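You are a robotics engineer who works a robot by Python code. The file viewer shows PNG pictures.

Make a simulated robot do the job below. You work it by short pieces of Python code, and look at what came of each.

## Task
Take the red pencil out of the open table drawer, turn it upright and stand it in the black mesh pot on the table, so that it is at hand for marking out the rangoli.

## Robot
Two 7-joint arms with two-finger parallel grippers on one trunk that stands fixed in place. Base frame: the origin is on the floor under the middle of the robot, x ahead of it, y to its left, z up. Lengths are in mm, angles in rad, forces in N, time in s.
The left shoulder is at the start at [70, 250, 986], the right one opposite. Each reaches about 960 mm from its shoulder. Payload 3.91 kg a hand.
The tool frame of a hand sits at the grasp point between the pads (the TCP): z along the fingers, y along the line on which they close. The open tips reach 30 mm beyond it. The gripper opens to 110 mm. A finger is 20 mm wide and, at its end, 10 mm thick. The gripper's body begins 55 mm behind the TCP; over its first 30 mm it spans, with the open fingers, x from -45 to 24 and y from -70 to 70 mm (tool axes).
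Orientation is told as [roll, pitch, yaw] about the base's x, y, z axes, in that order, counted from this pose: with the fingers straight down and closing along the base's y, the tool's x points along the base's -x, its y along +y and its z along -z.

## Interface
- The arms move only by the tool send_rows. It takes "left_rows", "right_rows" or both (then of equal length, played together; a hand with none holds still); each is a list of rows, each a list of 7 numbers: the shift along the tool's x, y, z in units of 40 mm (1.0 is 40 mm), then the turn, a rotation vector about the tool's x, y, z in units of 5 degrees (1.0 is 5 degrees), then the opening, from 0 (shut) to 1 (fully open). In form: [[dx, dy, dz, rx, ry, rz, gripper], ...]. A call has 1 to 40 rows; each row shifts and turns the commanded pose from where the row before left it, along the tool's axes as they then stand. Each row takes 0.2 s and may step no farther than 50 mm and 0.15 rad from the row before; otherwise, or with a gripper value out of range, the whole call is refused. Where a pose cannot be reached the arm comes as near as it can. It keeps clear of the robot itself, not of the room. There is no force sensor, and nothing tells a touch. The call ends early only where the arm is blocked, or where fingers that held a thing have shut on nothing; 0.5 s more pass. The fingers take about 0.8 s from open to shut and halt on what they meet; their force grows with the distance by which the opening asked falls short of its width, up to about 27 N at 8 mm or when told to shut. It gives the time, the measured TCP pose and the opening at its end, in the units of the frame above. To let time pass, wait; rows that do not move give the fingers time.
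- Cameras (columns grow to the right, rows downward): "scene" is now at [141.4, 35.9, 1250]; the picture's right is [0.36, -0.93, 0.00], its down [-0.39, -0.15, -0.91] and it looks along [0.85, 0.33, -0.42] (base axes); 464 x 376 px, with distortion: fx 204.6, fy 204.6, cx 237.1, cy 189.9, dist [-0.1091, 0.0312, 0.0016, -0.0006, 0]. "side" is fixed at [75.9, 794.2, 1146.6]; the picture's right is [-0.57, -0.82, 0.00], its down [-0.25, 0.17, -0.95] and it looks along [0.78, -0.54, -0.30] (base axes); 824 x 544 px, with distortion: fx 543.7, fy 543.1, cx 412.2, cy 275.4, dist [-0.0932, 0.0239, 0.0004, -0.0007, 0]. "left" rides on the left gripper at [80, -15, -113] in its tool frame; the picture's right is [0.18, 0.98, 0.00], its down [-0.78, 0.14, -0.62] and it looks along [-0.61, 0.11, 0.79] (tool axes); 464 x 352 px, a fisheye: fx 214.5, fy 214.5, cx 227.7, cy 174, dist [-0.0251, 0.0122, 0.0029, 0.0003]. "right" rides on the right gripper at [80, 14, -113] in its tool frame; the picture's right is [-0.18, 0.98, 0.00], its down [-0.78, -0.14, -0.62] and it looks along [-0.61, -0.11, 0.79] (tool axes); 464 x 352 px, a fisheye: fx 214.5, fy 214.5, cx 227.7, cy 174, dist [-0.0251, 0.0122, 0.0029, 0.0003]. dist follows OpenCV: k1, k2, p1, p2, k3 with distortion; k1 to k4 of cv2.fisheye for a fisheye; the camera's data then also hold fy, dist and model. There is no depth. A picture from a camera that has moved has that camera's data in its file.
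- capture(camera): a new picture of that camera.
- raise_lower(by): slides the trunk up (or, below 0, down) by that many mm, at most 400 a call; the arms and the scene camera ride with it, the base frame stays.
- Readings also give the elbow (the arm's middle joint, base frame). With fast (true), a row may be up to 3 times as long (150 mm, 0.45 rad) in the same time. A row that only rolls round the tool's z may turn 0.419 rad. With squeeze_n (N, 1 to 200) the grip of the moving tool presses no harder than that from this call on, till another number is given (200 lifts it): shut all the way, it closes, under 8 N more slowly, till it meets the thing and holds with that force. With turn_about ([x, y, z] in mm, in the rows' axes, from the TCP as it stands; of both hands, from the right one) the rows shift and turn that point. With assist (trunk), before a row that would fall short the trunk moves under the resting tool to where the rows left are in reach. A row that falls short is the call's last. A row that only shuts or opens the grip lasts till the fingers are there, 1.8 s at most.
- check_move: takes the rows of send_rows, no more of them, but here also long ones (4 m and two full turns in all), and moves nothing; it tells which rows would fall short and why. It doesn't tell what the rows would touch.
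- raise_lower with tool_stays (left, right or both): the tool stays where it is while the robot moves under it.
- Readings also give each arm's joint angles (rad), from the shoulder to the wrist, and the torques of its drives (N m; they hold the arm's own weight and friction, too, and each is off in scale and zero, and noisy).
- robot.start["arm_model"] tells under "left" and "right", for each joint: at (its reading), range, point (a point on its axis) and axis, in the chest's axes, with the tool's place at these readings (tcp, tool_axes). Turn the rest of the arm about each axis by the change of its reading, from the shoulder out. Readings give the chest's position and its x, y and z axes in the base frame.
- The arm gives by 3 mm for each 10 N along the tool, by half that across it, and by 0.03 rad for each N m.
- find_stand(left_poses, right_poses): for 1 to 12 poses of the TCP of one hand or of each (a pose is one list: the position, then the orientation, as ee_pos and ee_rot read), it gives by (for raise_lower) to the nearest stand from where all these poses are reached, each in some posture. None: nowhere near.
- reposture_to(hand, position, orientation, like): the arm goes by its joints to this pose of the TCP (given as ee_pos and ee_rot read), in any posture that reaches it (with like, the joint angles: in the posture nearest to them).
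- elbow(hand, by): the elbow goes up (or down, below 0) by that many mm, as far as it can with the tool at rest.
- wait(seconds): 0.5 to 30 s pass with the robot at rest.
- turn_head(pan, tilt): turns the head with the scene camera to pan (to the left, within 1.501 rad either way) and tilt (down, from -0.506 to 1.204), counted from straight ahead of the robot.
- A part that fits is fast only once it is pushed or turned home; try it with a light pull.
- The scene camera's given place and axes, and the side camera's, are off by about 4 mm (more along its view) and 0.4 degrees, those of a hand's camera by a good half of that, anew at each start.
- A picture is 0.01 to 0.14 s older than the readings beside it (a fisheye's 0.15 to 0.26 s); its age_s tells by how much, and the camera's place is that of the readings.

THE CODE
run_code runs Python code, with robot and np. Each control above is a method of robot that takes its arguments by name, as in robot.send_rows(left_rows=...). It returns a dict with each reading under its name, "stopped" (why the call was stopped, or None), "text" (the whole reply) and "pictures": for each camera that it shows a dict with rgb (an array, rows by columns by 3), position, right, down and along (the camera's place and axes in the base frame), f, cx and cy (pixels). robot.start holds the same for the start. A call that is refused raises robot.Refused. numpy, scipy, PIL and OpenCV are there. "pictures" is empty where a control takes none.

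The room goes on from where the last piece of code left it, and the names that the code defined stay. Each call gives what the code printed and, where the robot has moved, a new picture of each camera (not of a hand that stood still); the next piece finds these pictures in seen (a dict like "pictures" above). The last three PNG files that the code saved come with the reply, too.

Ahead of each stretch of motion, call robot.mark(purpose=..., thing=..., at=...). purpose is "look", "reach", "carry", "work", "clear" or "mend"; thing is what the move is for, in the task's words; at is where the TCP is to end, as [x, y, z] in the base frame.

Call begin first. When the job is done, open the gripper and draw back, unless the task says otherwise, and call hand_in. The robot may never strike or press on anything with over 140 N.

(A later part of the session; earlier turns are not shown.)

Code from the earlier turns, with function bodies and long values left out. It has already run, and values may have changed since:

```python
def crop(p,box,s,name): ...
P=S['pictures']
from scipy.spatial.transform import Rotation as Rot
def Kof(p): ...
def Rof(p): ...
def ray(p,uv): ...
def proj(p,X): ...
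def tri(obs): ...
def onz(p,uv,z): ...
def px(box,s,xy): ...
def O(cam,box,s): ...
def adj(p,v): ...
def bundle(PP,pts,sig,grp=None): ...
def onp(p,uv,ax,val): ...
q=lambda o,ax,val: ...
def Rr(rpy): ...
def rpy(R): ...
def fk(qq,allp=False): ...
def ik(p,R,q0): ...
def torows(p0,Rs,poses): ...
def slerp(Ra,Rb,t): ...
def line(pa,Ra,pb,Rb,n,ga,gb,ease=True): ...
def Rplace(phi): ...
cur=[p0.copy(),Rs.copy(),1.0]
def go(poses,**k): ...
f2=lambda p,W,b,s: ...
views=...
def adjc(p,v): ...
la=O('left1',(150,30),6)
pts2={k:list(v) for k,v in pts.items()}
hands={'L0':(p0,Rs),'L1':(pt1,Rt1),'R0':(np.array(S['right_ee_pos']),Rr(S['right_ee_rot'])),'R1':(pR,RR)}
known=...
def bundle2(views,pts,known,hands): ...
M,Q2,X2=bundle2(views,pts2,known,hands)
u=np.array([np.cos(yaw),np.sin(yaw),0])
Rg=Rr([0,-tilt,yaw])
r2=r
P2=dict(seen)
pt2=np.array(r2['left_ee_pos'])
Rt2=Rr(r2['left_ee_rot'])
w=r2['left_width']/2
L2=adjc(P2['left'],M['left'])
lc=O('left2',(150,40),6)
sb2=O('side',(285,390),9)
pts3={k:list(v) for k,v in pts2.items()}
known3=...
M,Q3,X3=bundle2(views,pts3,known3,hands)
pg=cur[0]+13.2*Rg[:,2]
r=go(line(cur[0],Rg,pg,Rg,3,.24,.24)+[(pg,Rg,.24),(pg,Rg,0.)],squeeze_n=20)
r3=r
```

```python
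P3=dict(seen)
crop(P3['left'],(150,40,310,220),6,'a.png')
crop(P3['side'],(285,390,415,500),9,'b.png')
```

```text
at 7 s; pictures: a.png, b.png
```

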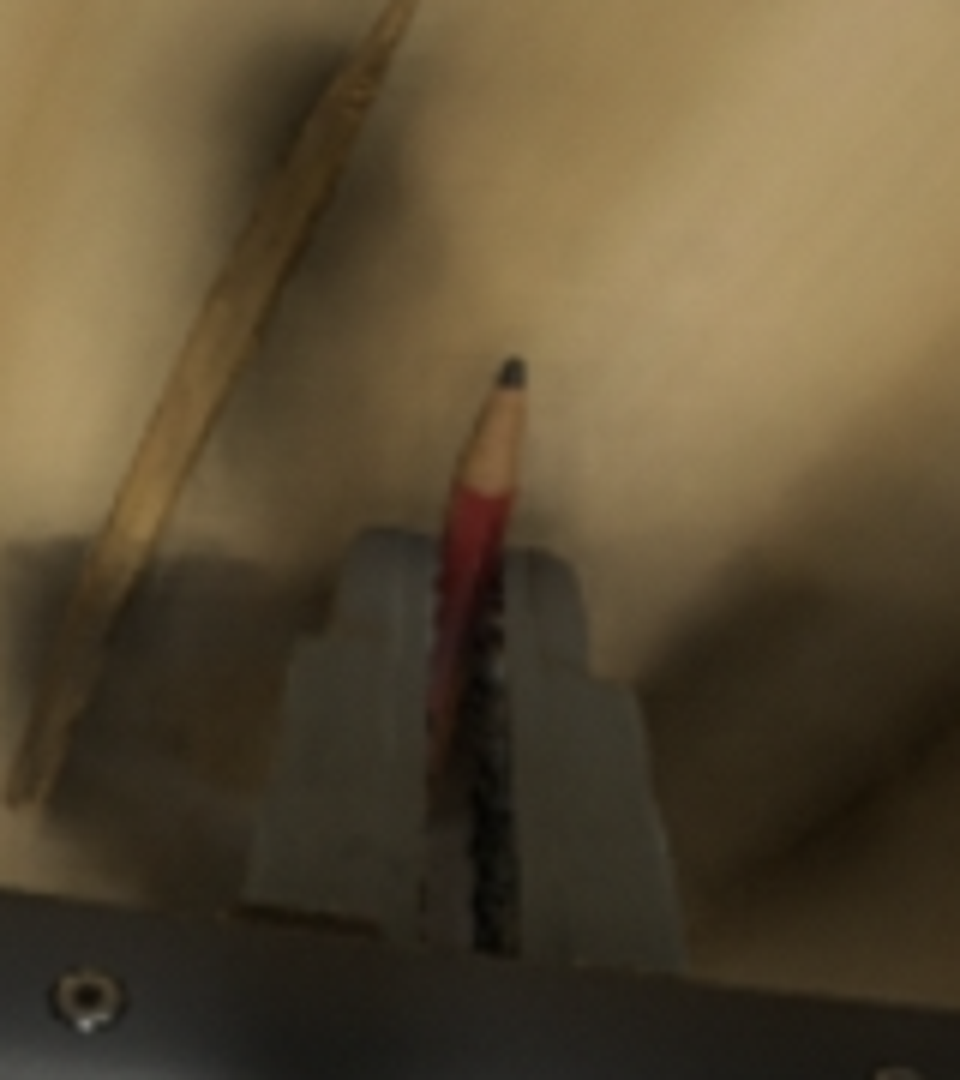

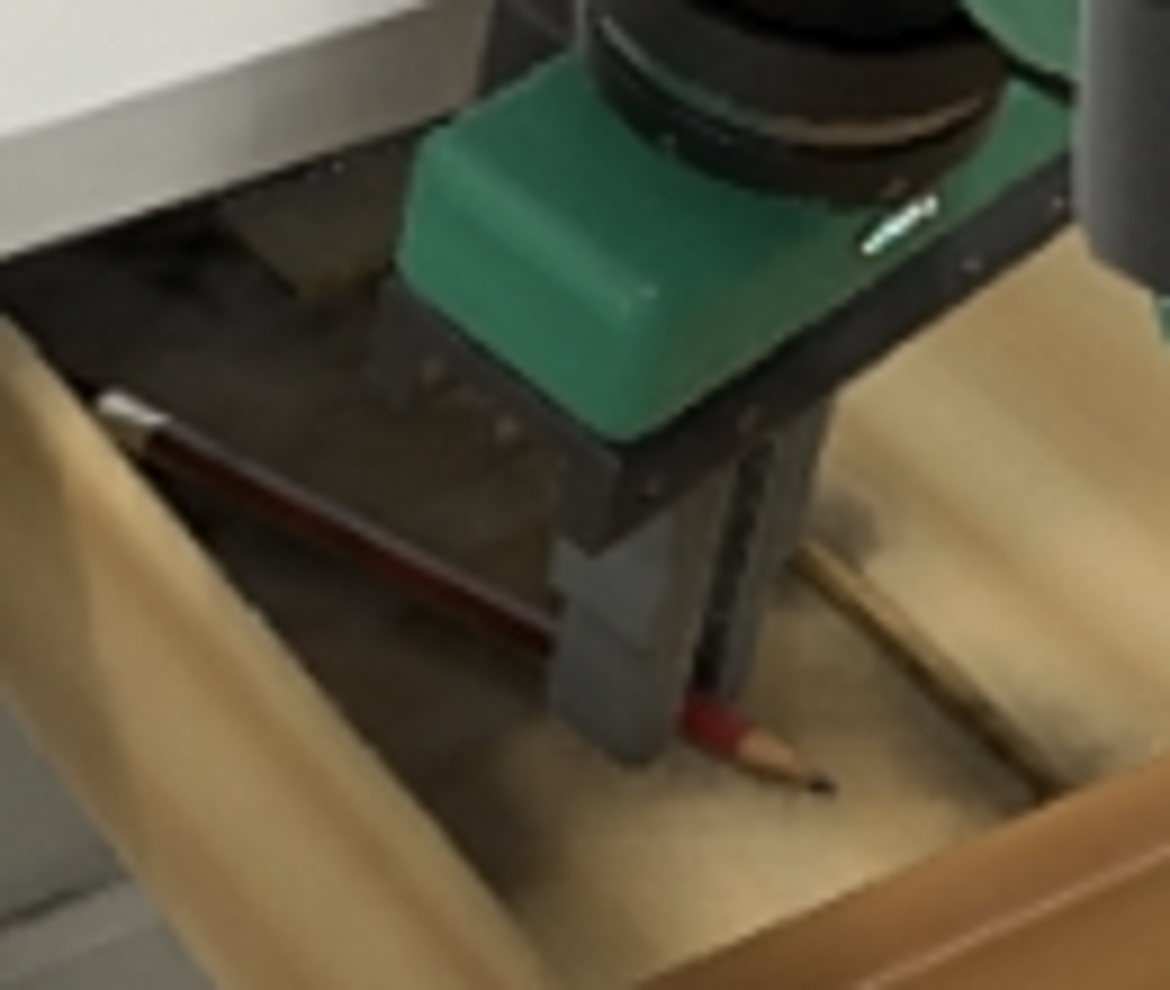

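```python
from scipy.interpolate import PchipInterpolator
pt3=np.array(r3['left_ee_pos']);Rt3=Rr(r3['left_ee_rot'])
tip=np.array([611,477.8,657.2])
tip_t=Rt3.T@(tip-pt3);er_t=Rt3.T@(tip+176*u-pt3);G_t=Rt3.T@(tip+37*u-pt3);print(tip_t,G_t,er_t)
pot=np.array([873,292.8,759.])
Rp=Rplace(np.radians(-40))
G0=cur[0]+Rg@G_t
W=np.array([[*G0,0],[634,484,676,0],[597,470,700,.01],[563,456,733,.08],[555,445,800,.17],[580,425,890,.35],[680,380,988,.65],[800,325,1024,.9],[873,292.8,1022,1]])
T=np.array([0,2,4.5,7,10,13,18,23,27])
sp=PchipInterpolator(T,W)
def pose(t):
    w=sp(t);R=slerp(Rg,Rp,w[3]);return (w[:3]-R@G_t,R,0.)
boxes={'top':((699,50,735),(1300,1200,760)),'panel':((490,127,630),(508,577,736)),'wall':((506,562,640),(900,577,726)),'floor':((506,127,640),(900,577,653.4)),'jars':((580,185,650),(632,350,719)),'pot':((832,252,759),(914,334,857)),'plate':((790,500,759),(970,690,826))}
def grid(a,b,n=6): return np.array(np.meshgrid(*[np.linspace(a[i],b[i],n) for i in range(3)])).reshape(3,-1).T
parts={'pencil':np.linspace(tip_t,er_t,30),'fing':grid((-10,-16,-55),(10,16,30)),'body':grid((-45,-70,-110),(24,70,-55)),'cam':grid((60,-40,-150),(115,10,-95))}
def clear(ps):
    out={}
    for i,(p,R,g) in enumerate(ps):
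        for a,pp in parts.items():
            Wd=p+pp@R.T
            for b,(lo,hi) in boxes.items():
                d=np.linalg.norm(np.maximum(np.maximum(np.array(lo)-Wd,Wd-hi),0),axis=1).min()
                if d<out.get((a,b),(60,))[0]:out[(a,b)]=(round(d,1),i)
    return out
print(clear([pose(t) for t in np.arange(1,27.01,.25)]))
path=[pose(t) for t in range(1,28)]
for p,R,g in path[:18]:print((p+R@tip_t).round(),(p+R@er_t).round())
rows=np.array(torows(cur[0],cur[1],path));print((np.linalg.norm(rows[:,:3],axis=1)*40).round(),(np.linalg.norm(rows[:,3:6],axis=1)*np.radians(5)).round(3))
pp=pot+[0,0,4]-Rp@er_t;print(pp)
print(robot.check_move(left_rows=torows(cur[0],cur[1],path+line(path[-1][0],Rp,pp,Rp,4,0,0)))['text'])
qq=np.array(r3['left_joint angles'])
for i,(p,R,g) in enumerate(path):
    qq,e=ik(p,R,qq)
    if i%3==2:print(qq.round(2),round(e,3))
```

```text
[37.39477974 -0.8404234  18.34186842] [ 1.65805558 -1.03736232 27.9255922 ] [-132.59612436   -1.7772139    63.92931129]
{('pencil', 'wall'): (np.float64(33.6), 0), ('pencil', 'floor'): (np.float64(13.0), 0), ('fing', 'top'): (np.float64(56.6), 0), ('fing', 'wall'): (np.float64(56.0), 0), ('fing', 'floor'): (np.float64(8.9), 0), ('body', 'top'): (np.float64(13.1), 0), ('body', 'wall'): (np.float64(25.3), 0), ('cam', 'panel'): (np.float64(19.9), 0), ('pencil', 'top'): (np.float64(15.1), 26), ('body', 'panel'): (np.float64(45.4), 14), ('pencil', 'panel'): (np.float64(21.1), 25), ('fing', 'panel'): (np.float64(37.5), 27), ('pencil', 'pot'): (np.float64(26.0), 104)}
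[607. 475. 666.] [775. 528. 666.]
[599. 473. 676.] [766. 526. 676.]
[586. 468. 685.] [753. 522. 685.]
[570. 461. 695.] [737. 517. 694.]
[554. 455. 706.] [720. 513. 703.]
[539. 447. 720.] [702. 513. 712.]
[530. 441. 736.] [689. 514. 722.]
[526. 435. 756.] [682. 515. 737.]
[524. 431. 780.] [676. 516. 755.]
[524. 426. 807.] [671. 518. 775.]
[530. 418. 839.] [668. 519. 795.]
[542. 410. 874.] [668. 518. 815.]
[556. 401. 906.] [669. 514. 831.]
[573. 393. 933.] [673. 507. 844.]
[595. 385. 959.] [681. 497. 855.]
[619. 377. 982.] [693. 485. 865.]
[ 645.  368. 1002.] [706. 470. 872.]
[ 670.  361. 1018.] [719. 453. 876.]
[11. 13. 16. 20. 20. 21. 18. 19. 23. 25. 29. 33. 30. 27. 28. 29. 28. 26.
 25. 27. 27. 26. 24. 21. 20. 19. 18.] [0.    0.    0.004 0.012 0.026 0.072 0.081 0.067 0.068 0.085 0.125 0.157
 0.157 0.149 0.151 0.15  0.145 0.138 0.136 0.136 0.129 0.115 0.094 0.077
 0.068 0.057 0.042]
[850.8430607  309.07189161 907.62414429]
every row is in reach
[ 1.82  1.14 -2.14  1.66  1.44 -1.05  0.88] 0.0
[ 1.9   1.25 -2.12  1.82  1.47 -1.13  0.98] 0.0
[ 1.99  1.32 -2.06  1.85  1.65 -1.23  1.06] 0.0
[ 2.07  1.31 -1.96  1.75  1.93 -1.31  1.22] 0.0
[ 2.08  1.25 -1.9   1.58  2.19 -1.25  1.47] 0.0
[ 2.03  1.15 -1.86  1.44  2.39 -1.07  1.72] 0.0
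[ 1.97  1.04 -1.85  1.35  2.52 -0.81  1.96] 0.0
[ 1.91  0.92 -1.84  1.26  2.6  -0.6   2.13] 0.0
[ 1.85  0.8  -1.82  1.13  2.66 -0.48  2.2 ] 0.0
at 7 s; pictures: scene, side
```

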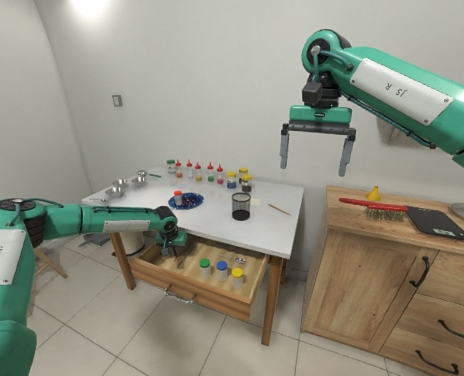

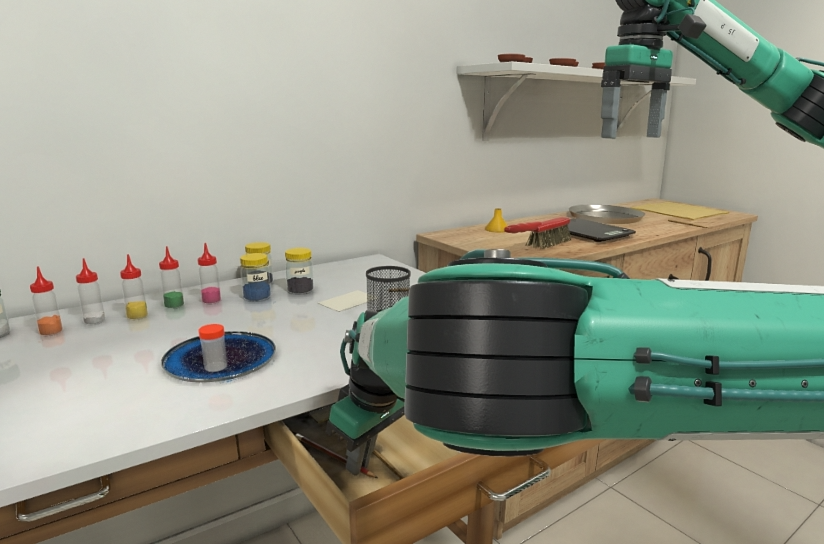

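```python
W[3]=[559,456,729,.08];W[4]=[551,445,800,.17]
sp=PchipInterpolator(T,W)
ts=np.linspace(0,27,32)[1:]
path=[pose(t) for t in ts]
print(clear([pose(t) for t in np.arange(1,27.01,.25)]))
robot.mark(purpose='carry',thing='red pencil',at=[float(x) for x in pp.round(1)])
r=go(path[:5]);r4=r
```

```text
{('pencil', 'wall'): (np.float64(33.6), 0), ('pencil', 'floor'): (np.float64(13.0), 0), ('fing', 'top'): (np.float64(56.6), 0), ('fing', 'wall'): (np.float64(56.0), 0), ('fing', 'floor'): (np.float64(8.9), 0), ('body', 'top'): (np.float64(13.1), 0), ('body', 'wall'): (np.float64(25.3), 0), ('cam', 'panel'): (np.float64(19.9), 0), ('pencil', 'top'): (np.float64(20.5), 27), ('body', 'panel'): (np.float64(45.3), 15), ('pencil', 'panel'): (np.float64(16.5), 26), ('fing', 'panel'): (np.float64(32.8), 28), ('pencil', 'pot'): (np.float64(26.0), 104)}
time_s: 8.6
left_ee_pos: [593.9, 470.8, 728.6]
left_ee_rot: [-0.013, -0.253, 0.331]
left_width: 6.5
left_joint angles: [1.864, 1.194, -2.133, 1.758, 1.415, -1.098, 0.935]
left_joint torques: [18.87, -5.31, 9.47, -1.83, -0.29, 0.27, -0.06]
left_elbow: [228.9, 612.9, 1023.1]
right_ee_pos: [576.6, 28.8, 1136.5]
right_ee_rot: [-0.002, 0.002, 0.001]
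right_width: 109.9
right_joint angles: [2.019, 0.105, -1.311, 1.152, -1.257, 2.011, -1.963]
right_joint torques: [19.35, 2.63, 6.29, -1.76, -0.01, 0.1, -0.04]
right_elbow: [427.8, -271.1, 1166.5]
left joints allow a turn about the tool's z of: [3.84, -2.094]
trunk travel left (down, up): [-421.0, 519.0]
chest position: [3.8, 2.0, 987.1]
chest axes: [[1.0, -0.0001, -0.004], [0.0001, 1.0, -0.0016], [0.004, 0.0016, 1.0]]
head pan, tilt: [0.368, 0.428]
cmd [593.6 470.5 725.9] [-0.015 -0.254  0.332]
at 9 s; pictures: scene, left, side
```

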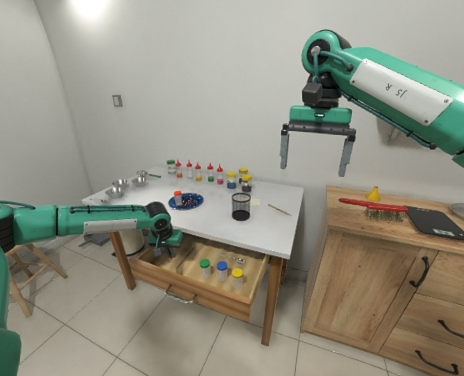

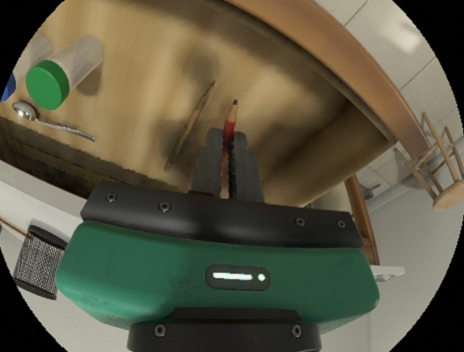

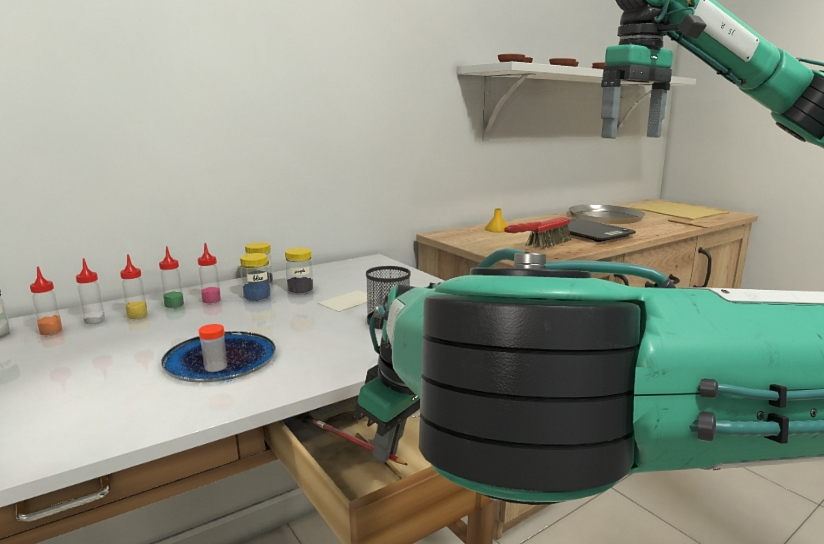

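```python
def show(r,sbox,ss):
    p=np.array(r['left_ee_pos']);R=Rr(r['left_ee_rot'])
    crop(seen['left'],(150,40,310,220),5,'a.png');crop(seen['side'],sbox,ss,'b.png')
    for v in(tip_t,tip_t+(er_t-tip_t)*162/176,er_t):print((p+R@v).round(1),f2(Q3['side'],p+R@v,sbox[:2],ss),f2(adjc(seen['left'],M['left']),p+R@v,(150,40),5))
show(r4,(290,370,450,500),7)
```

```text
[564.4 459.5 701.5] [823. 657.] [435. 305.]
[718.  510.8 700. ] [214. 372.] [293. 872.]
[731.3 515.3 699.9] [168. 350.] [287. 895.]
at 9 s; pictures: a.png, b.png
```

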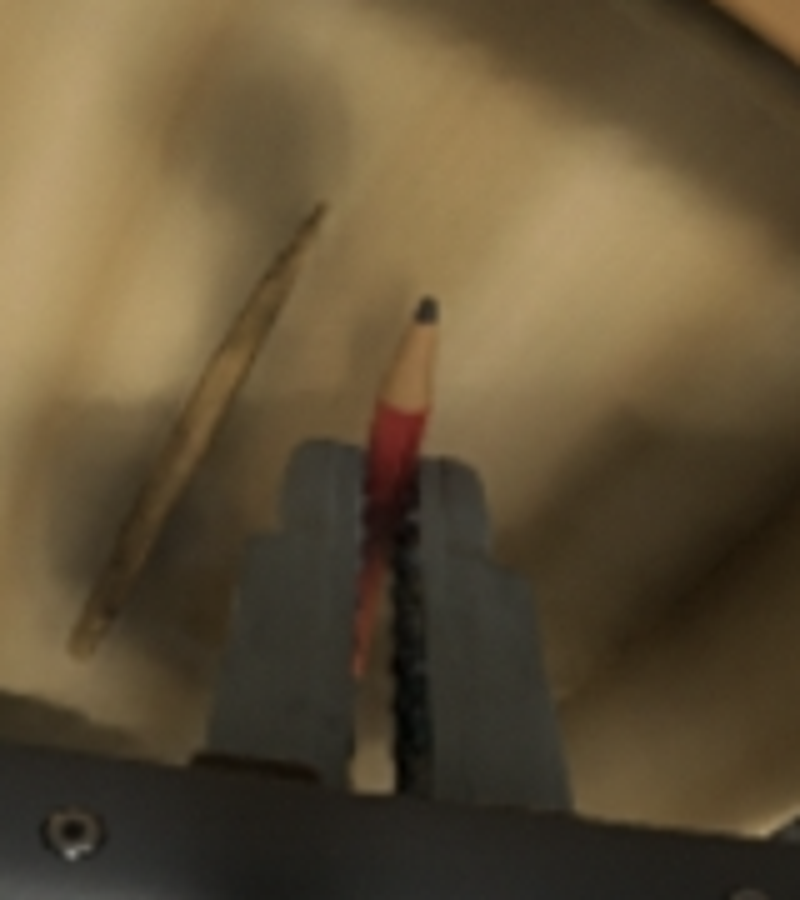

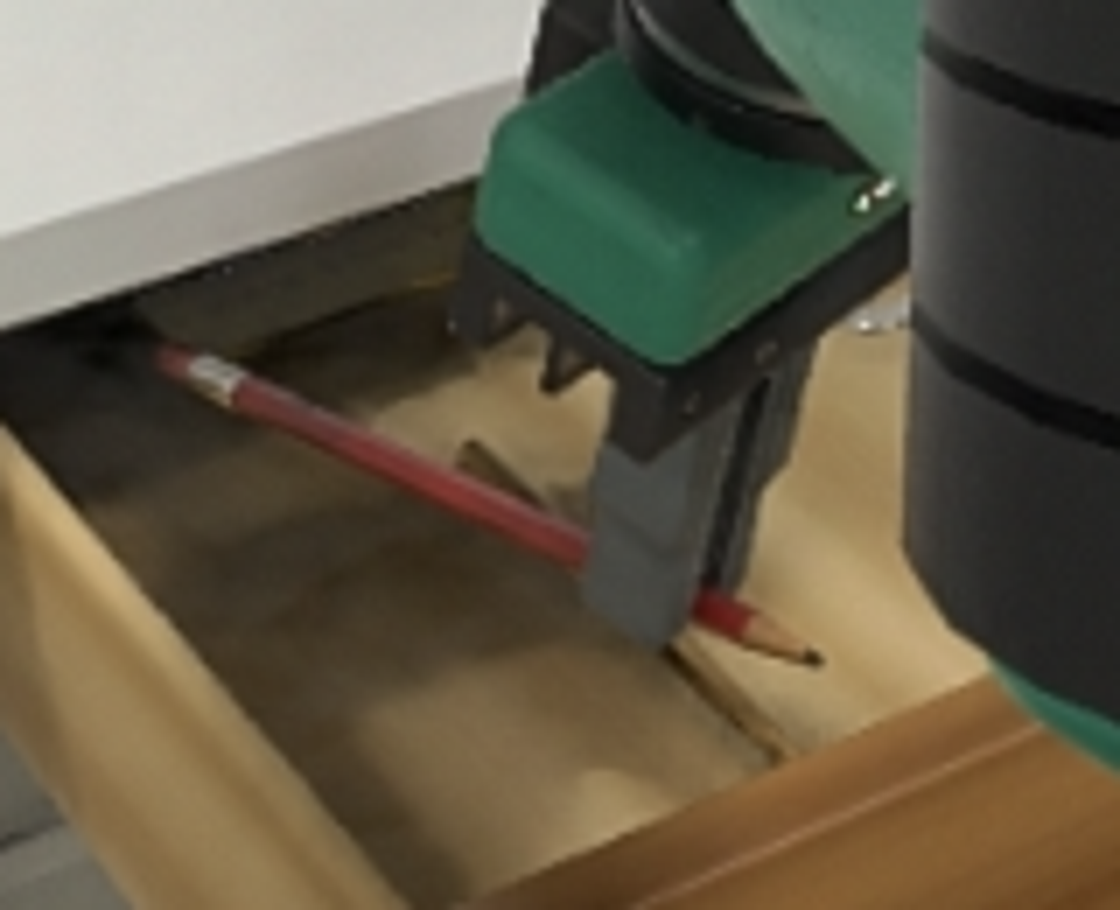

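```python
er_t=tip_t+(er_t-tip_t)*178/176
robot.mark(purpose='carry',thing='red pencil',at=[float(x) for x in pp.round(1)])
r=go(path[5:]);r5=r
```

```text
time_s: 14.8
left_ee_pos: [852.3, 310.2, 1028.5]
left_ee_rot: [0.002, 1.311, 2.448]
left_width: 6.5
left_joint angles: [1.775, 0.822, -1.672, 1.161, 2.456, -0.504, 2.332]
left_joint torques: [27.26, -3.25, 10.57, -1.92, 0.17, 0.78, 0.0]
left_elbow: [351.1, 529.4, 1042.7]
right_ee_pos: [577.8, 28.1, 1136.1]
right_ee_rot: [-0.002, 0.002, 0.001]
right_width: 109.9
right_joint angles: [2.023, 0.103, -1.311, 1.15, -1.255, 2.012, -1.963]
right_joint torques: [20.12, 3.1, 7.19, -1.92, 0.04, 0.18, -0.04]
right_elbow: [427.9, -270.8, 1163.7]
left joints allow a turn about the tool's z of: [5.585, -0.873]
trunk travel left (down, up): [-421.0, 519.0]
chest position: [4.8, 0.4, 985.4]
chest axes: [[1.0, -0.0001, -0.0045], [0.0001, 1.0, -0.0015], [0.0045, 0.0015, 1.0]]
head pan, tilt: [0.368, 0.428]
cmd [ 851.3  309.6 1027.6] [-0.     1.309  2.443]
at 15 s; pictures: scene, left, side
```

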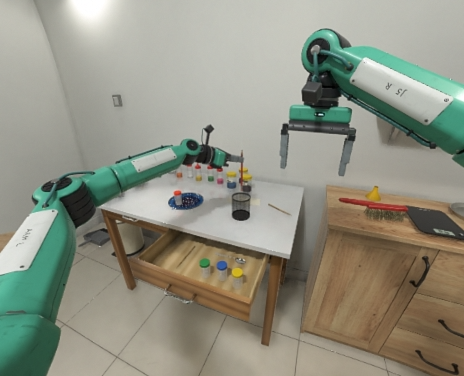

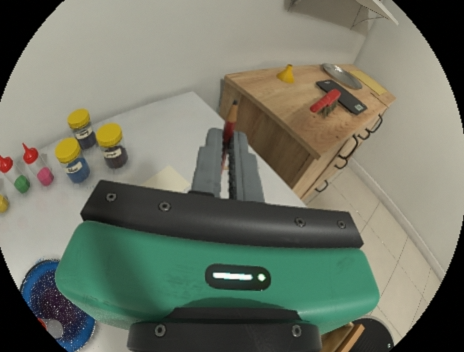

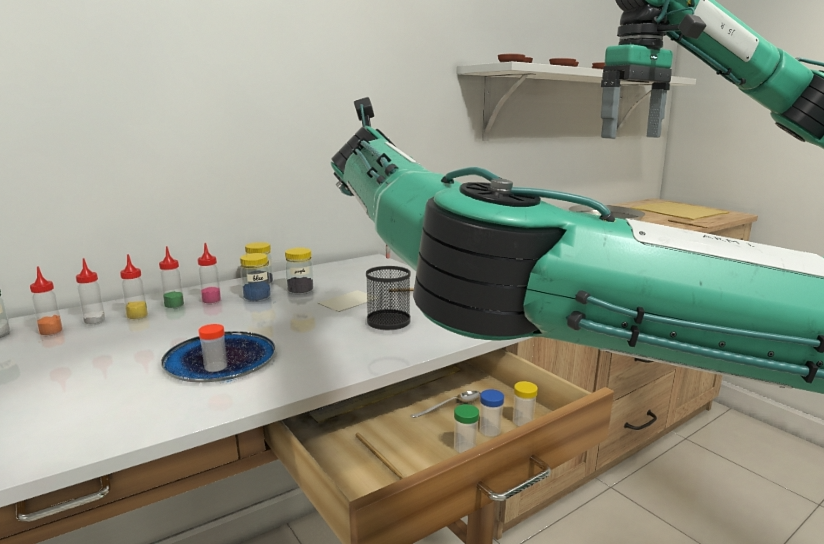

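```python
P5=dict(seen)
show(r5,(310,130,470,340),5)
crop(seen['scene'],(195,125,285,230),10,'c.png')
p=np.array(r5['left_ee_pos']);R=Rr(r5['left_ee_rot'])
print(f2(adjc(seen['scene'],M['scene']),p+R@er_t,(195,125),10))
```

```text
[ 873.8  293.3 1059.9] [382. 145.] [421. 278.]
[874.6 293.7 896.1] [385. 605.] [284. 860.]
[874.7 293.7 881.9] [385. 643.] [278. 884.]
[464. 658.]
at 15 s; pictures: a.png, b.png, c.png
```

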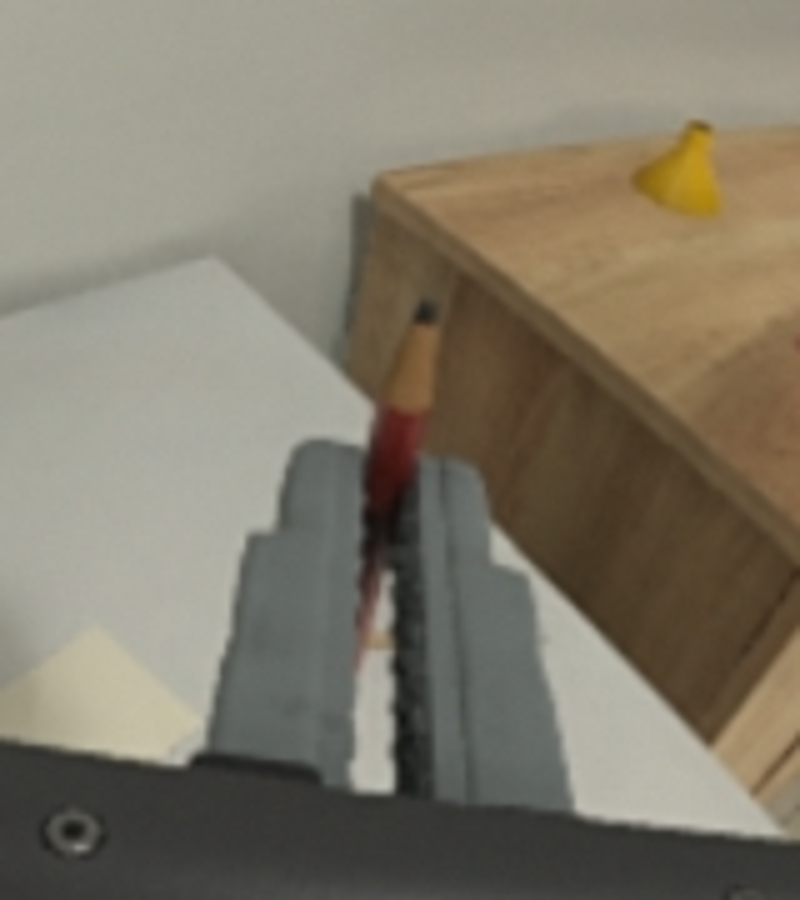

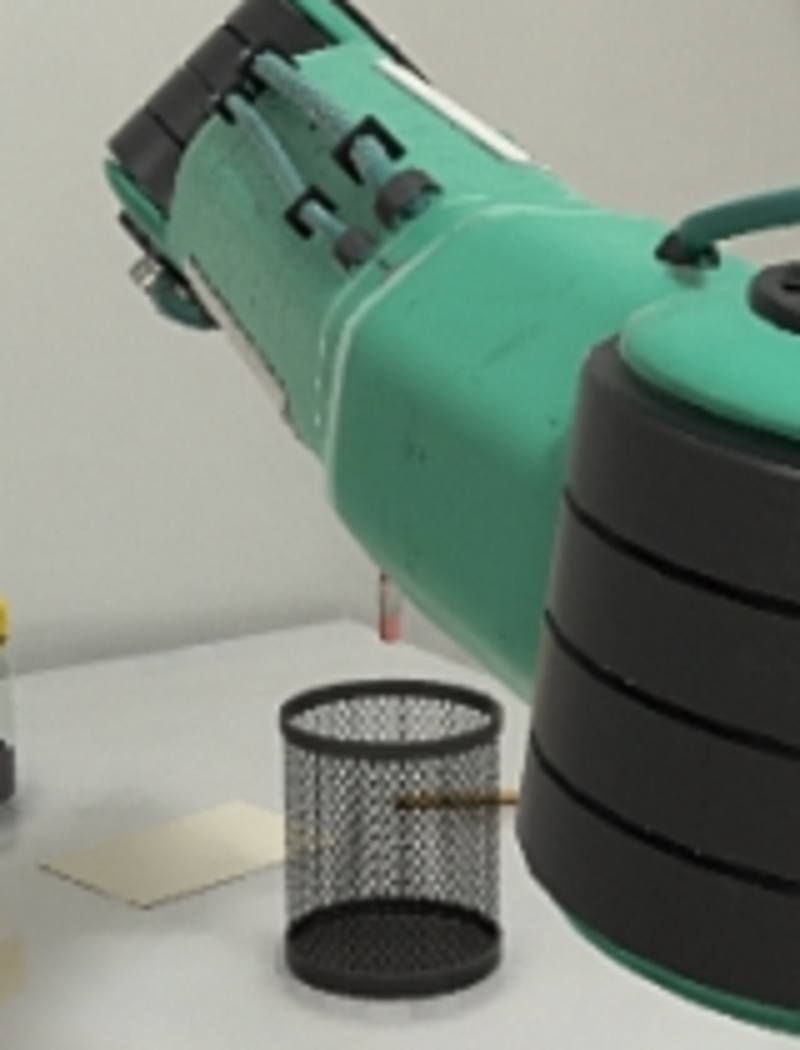

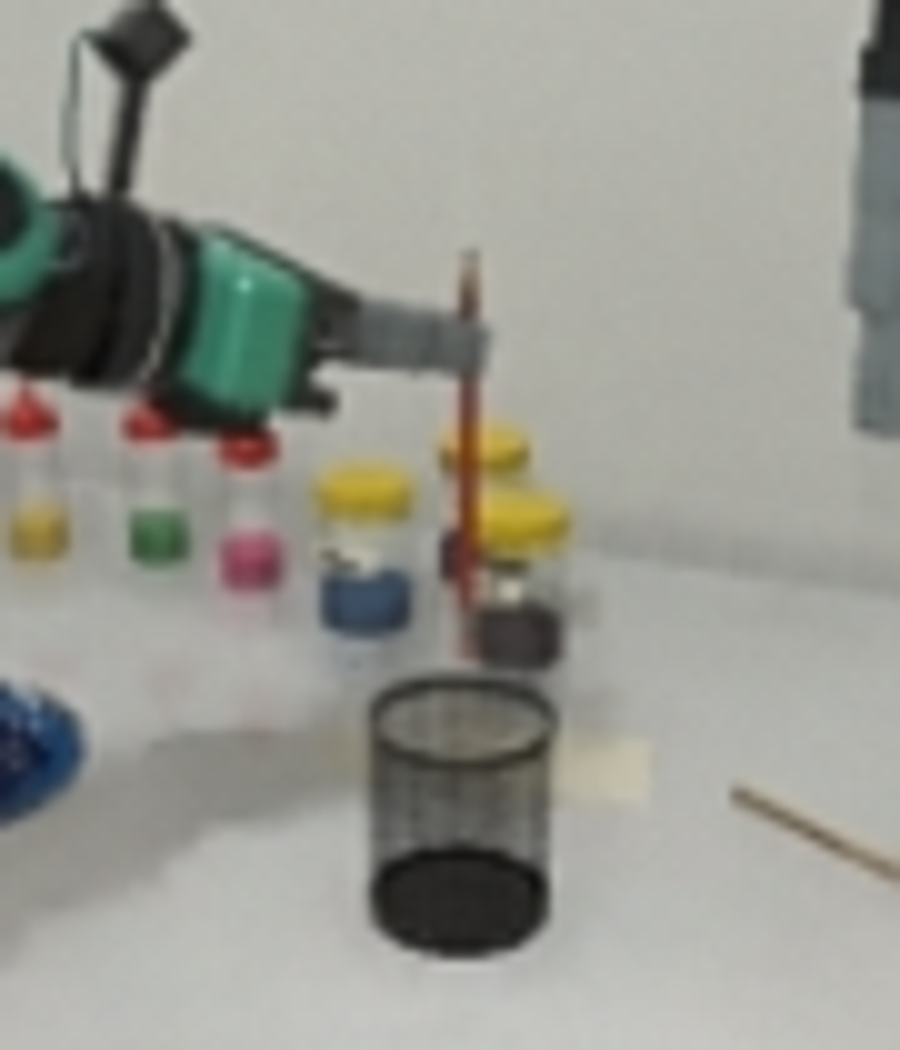

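```python
sdc=Q3['side'];scc=adjc(P5['scene'],M['scene'])
e=tri([(sdc,px((310,130),5,(389,639))),(scc,px((195,125),10,(467,658)))]);print('eraser',e)
print('rim',tri([(sdc,px((310,130),5,(391,716))),(scc,px((195,125),10,(463,722)))]))
th=np.linspace(0,2*np.pi,90)
for z in(757,759,761,765,768,854,856):
    c=((proj(sdc,np.c_[873+40.5*np.cos(th),292.8+40.5*np.sin(th),z+0*th])-(340,250)+.5)*9-.5)
    print(z,c.min(0).round(),c.max(0).round())
h=np.array([np.cos(np.radians(-40)),np.sin(np.radians(-40)),0])
Rf=Rot.from_rotvec(np.radians(8)*np.cross([0,0,1],h)).as_matrix()@Rp
print(Rf@(tip_t-er_t))
```

```text
eraser (array([874.1, 292.4, 882.8]), [array([0.1, 0.2]), array([-0. , -0.1])])
rim (array([872. , 293. , 853.8]), [array([0.2, 0.4]), array([-0. , -0.2])])
757 [245. 583.] [634. 732.]
759 [245. 574.] [634. 723.]
761 [245. 566.] [634. 714.]
765 [245. 548.] [634. 695.]
768 [244. 535.] [634. 681.]
854 [234. 154.] [634. 273.]
856 [233. 145.] [634. 263.]
[ 18.33926168 -16.62525738 176.27045214]
at 15 s; pictures: none, as the robot has not moved
```

```python
ef=np.array([871.5,292.8,762.3])+10*h
pf=ef-Rf@er_t
e0=cur[0]+cur[1]@er_t
dn=[(p-R@er_t,R,0.) for p,R,g in line(e0,cur[1],ef+[0,0,4],Rf,8,0,0)]+[(pf,Rf,0.)]
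print(clear(dn))
c=robot.check_move(left_rows=torows(cur[0],cur[1],dn))['text'];print(c)
if 'every row' in c:
    robot.mark(purpose='carry',thing='red pencil',at=[float(x) for x in pf.round(1)])
    r6=go(dn)
```

```text
{('pencil', 'pot'): (np.float64(0.0), 2), ('pencil', 'top'): (np.float64(4.3), 8), ('fing', 'pot'): (np.float64(33.4), 8), ('body', 'pot'): (np.float64(35.9), 8)}
every row is in reach
time_s: 17.1
left_ee_pos: [873.1, 292.3, 912.3]
left_ee_rot: [0.001, 1.171, 2.442]
left_width: 6.5
left_joint angles: [1.644, 0.74, -1.707, 1.077, 2.426, -0.496, 2.286]
left_joint torques: [28.18, -1.63, 10.03, -1.49, 0.17, 0.67, 0.0]
left_elbow: [378.5, 506.9, 1005.9]
right_ee_pos: [577.8, 28.1, 1136.1]
right_ee_rot: [-0.002, 0.002, 0.001]
right_width: 109.9
right_joint angles: [2.019, 0.105, -1.311, 1.157, -1.255, 2.009, -1.96]
right_joint torques: [20.24, 2.5, 7.42, -1.57, 0.01, 0.15, -0.08]
right_elbow: [426.7, -273.0, 1167.1]
left joints allow a turn about the tool's z of: [5.411, -0.873]
trunk travel left (down, up): [-421.0, 519.0]
chest position: [3.9, 0.5, 987.4]
chest axes: [[1.0, 0.0, -0.0047], [0.0, 1.0, -0.0014], [0.0047, 0.0014, 1.0]]
head pan, tilt: [0.368, 0.428]
cmd [872.8 289.3 911.3] [-0.     1.169  2.443]
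at 17 s; pictures: scene, left, side
```

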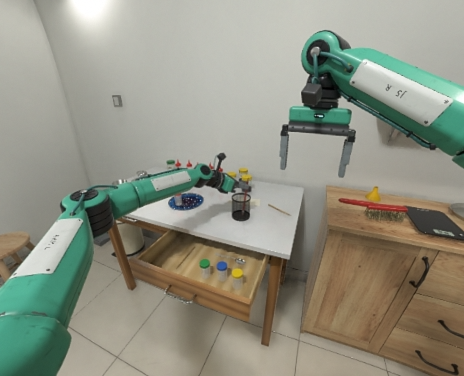

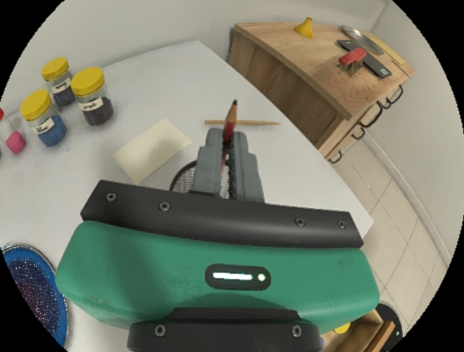

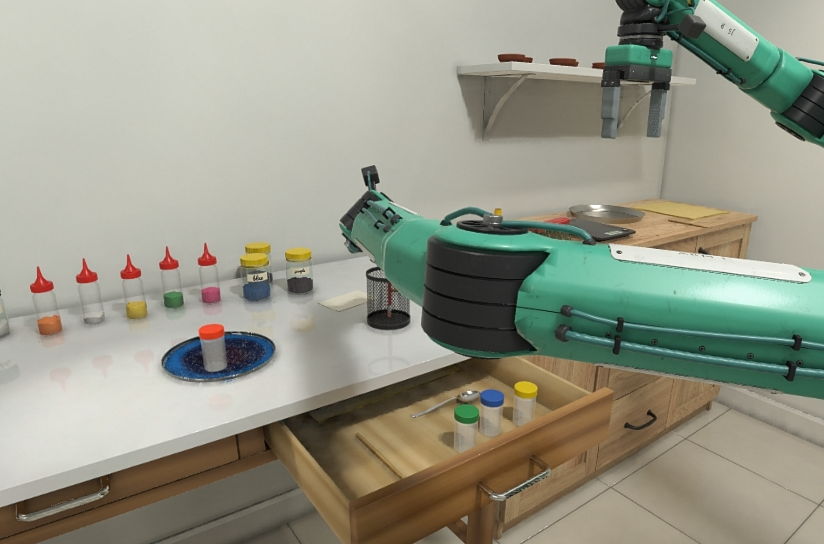

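```python
P6=dict(seen)
show(r6,(310,170,470,350),6)
crop(seen['scene'],(195,140,285,230),11,'c.png')
```

```text
[897.7 272.7 939.6] [479. 322.] [423. 281.]
[881.  287.8 777.3] [472. 845.] [285. 865.]
[879.6 289.1 763.3] [472. 889.] [280. 889.]
at 17 s; pictures: a.png, b.png, c.png
```

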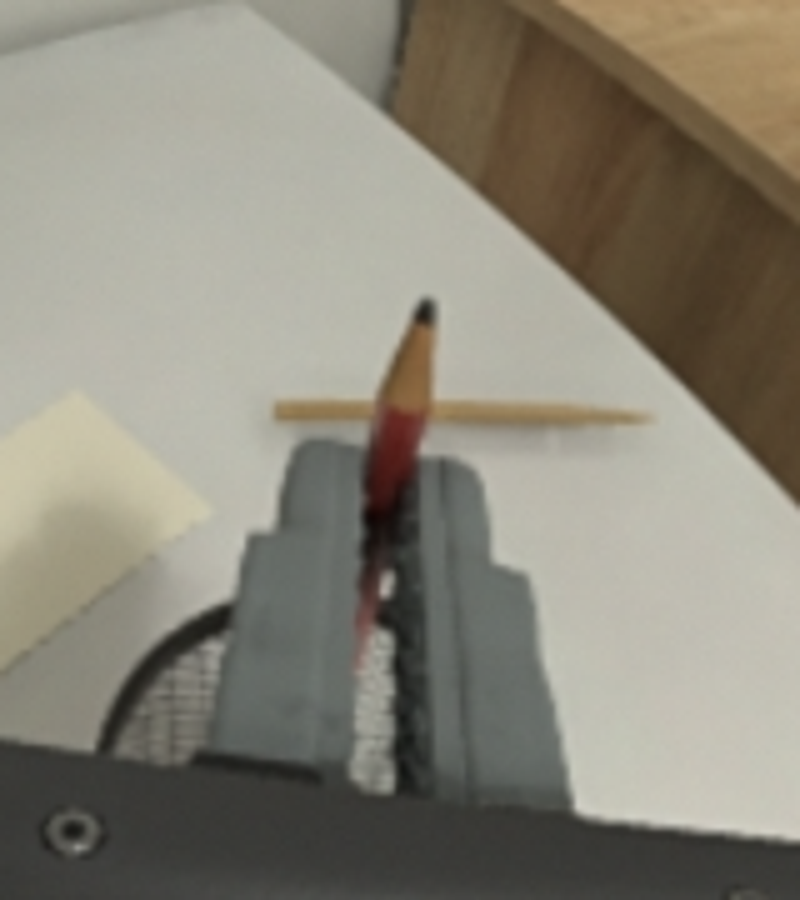

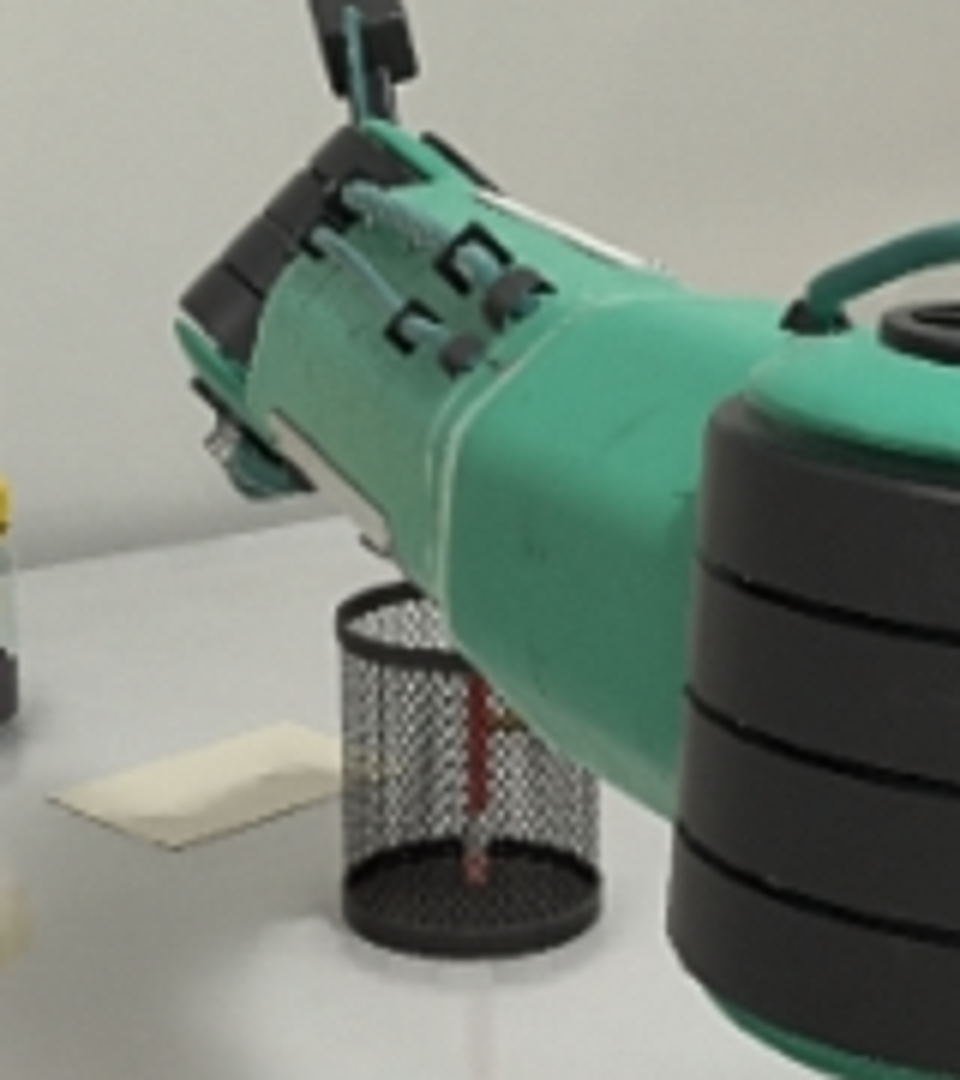

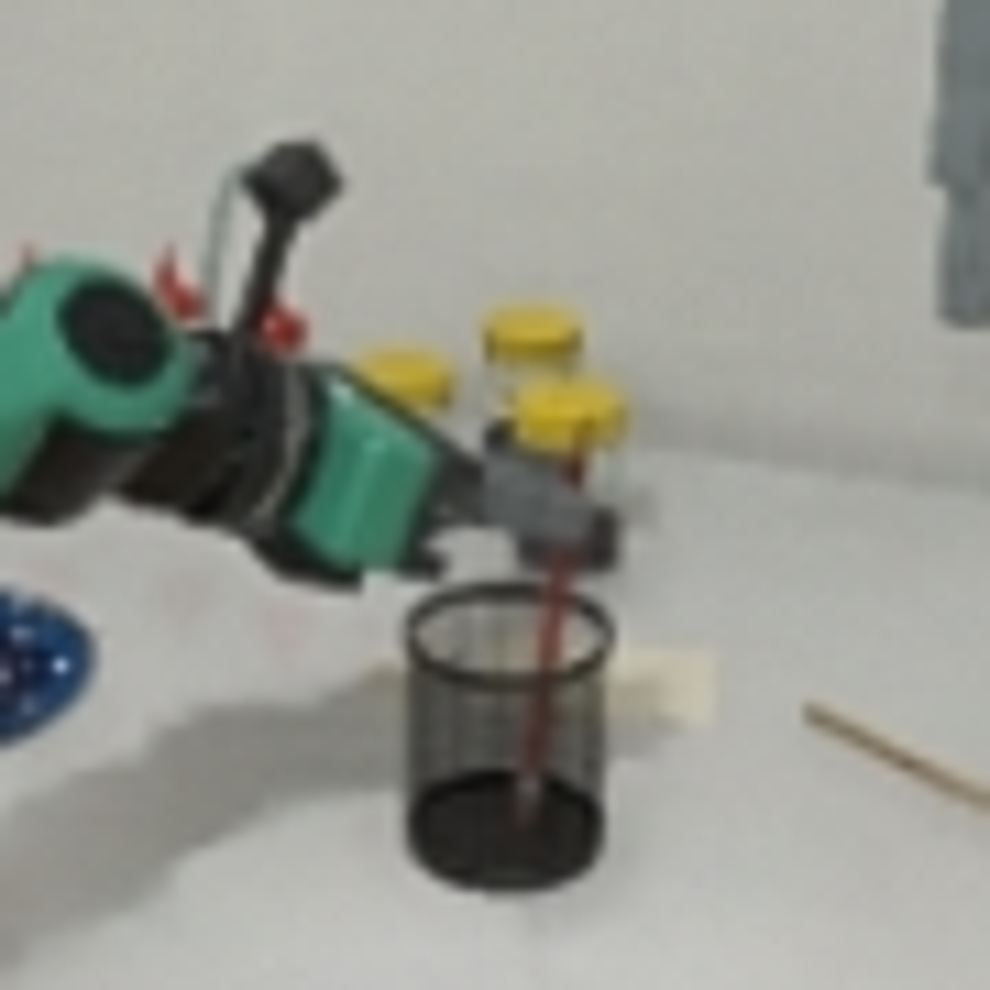

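```python
pe=pf-110*Rf[:,2]+[0,0,70]
robot.mark(purpose='clear',thing='red pencil',at=[float(x) for x in pe.round(1)])
out=[(pf,Rf,.4)]
for t in np.linspace(0,1,8)[1:]:
    s=.5*t+.5*(3*t*t-2*t**3)
    out.append((pf-110*s*Rf[:,2]+np.array([0,0,70*s*s]),Rf,.4+.6*t))
r7=go(out)
```

```text
time_s: 19.4
left_ee_pos: [794.2, 352.5, 1025.3]
left_ee_rot: [-0.004, 1.17, 2.446]
left_width: 109.5
left_joint angles: [1.915, 0.962, -1.805, 1.316, 2.339, -0.602, 2.487]
left_joint torques: [23.05, -5.46, 11.24, -2.77, 0.31, 0.68, -0.07]
left_elbow: [305.6, 567.7, 1064.1]
right_ee_pos: [577.9, 28.1, 1136.0]
right_ee_rot: [-0.002, 0.002, 0.001]
right_width: 109.9
right_joint angles: [2.021, 0.103, -1.311, 1.148, -1.255, 2.012, -1.963]
right_joint torques: [19.81, 3.24, 6.88, -2.08, -0.03, 0.07, -0.09]
right_elbow: [429.6, -274.4, 1160.6]
left joints allow a turn about the tool's z of: [5.585, -0.698]
trunk travel left (down, up): [-421.0, 519.0]
chest position: [4.9, 1.6, 985.0]
chest axes: [[1.0, 0.0, -0.0043], [0.0, 1.0, -0.0016], [0.0043, 0.0016, 1.0]]
head pan, tilt: [0.368, 0.428]
cmd [ 795.3  354.4 1024.3] [-0.     1.169  2.443]
at 19 s; pictures: scene, left, side
```

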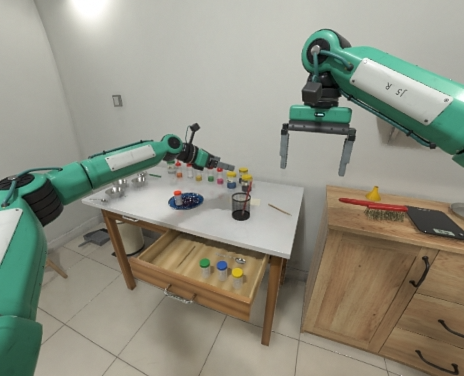

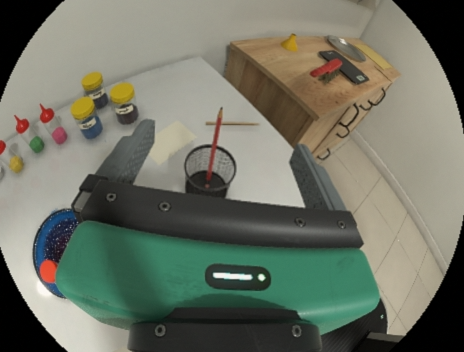

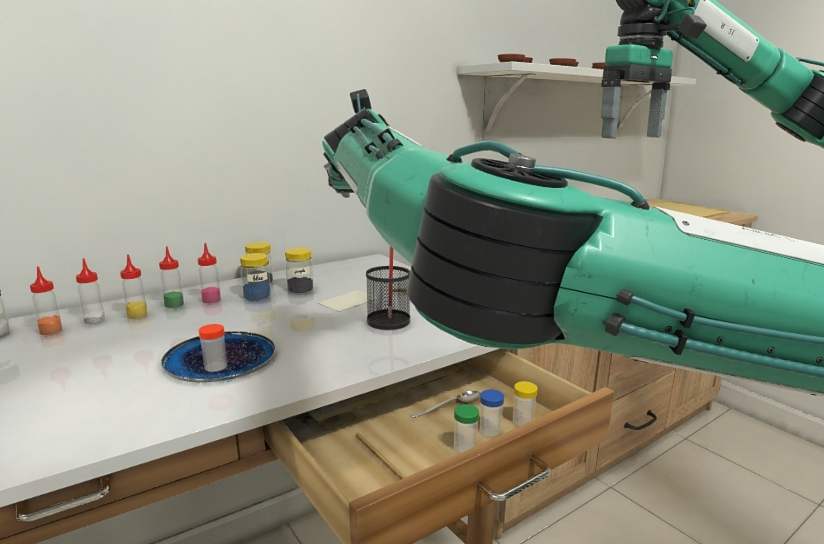

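```python
A=robot.capture(camera='side')['pictures']['side'];B=robot.capture(camera='scene')['pictures']['scene'];C=robot.capture(camera='left')['pictures']['left']
crop(C,(150,80,310,220),6,'a.png')
crop(np.vstack([P['side']['rgb'][230:544],A['rgb'][230:544]]),(0,0,640,628),2,'b.png')
crop(B,(120,130,320,330),5,'c.png')
```

```text
at 19 s; pictures: a.png, b.png, c.png
```

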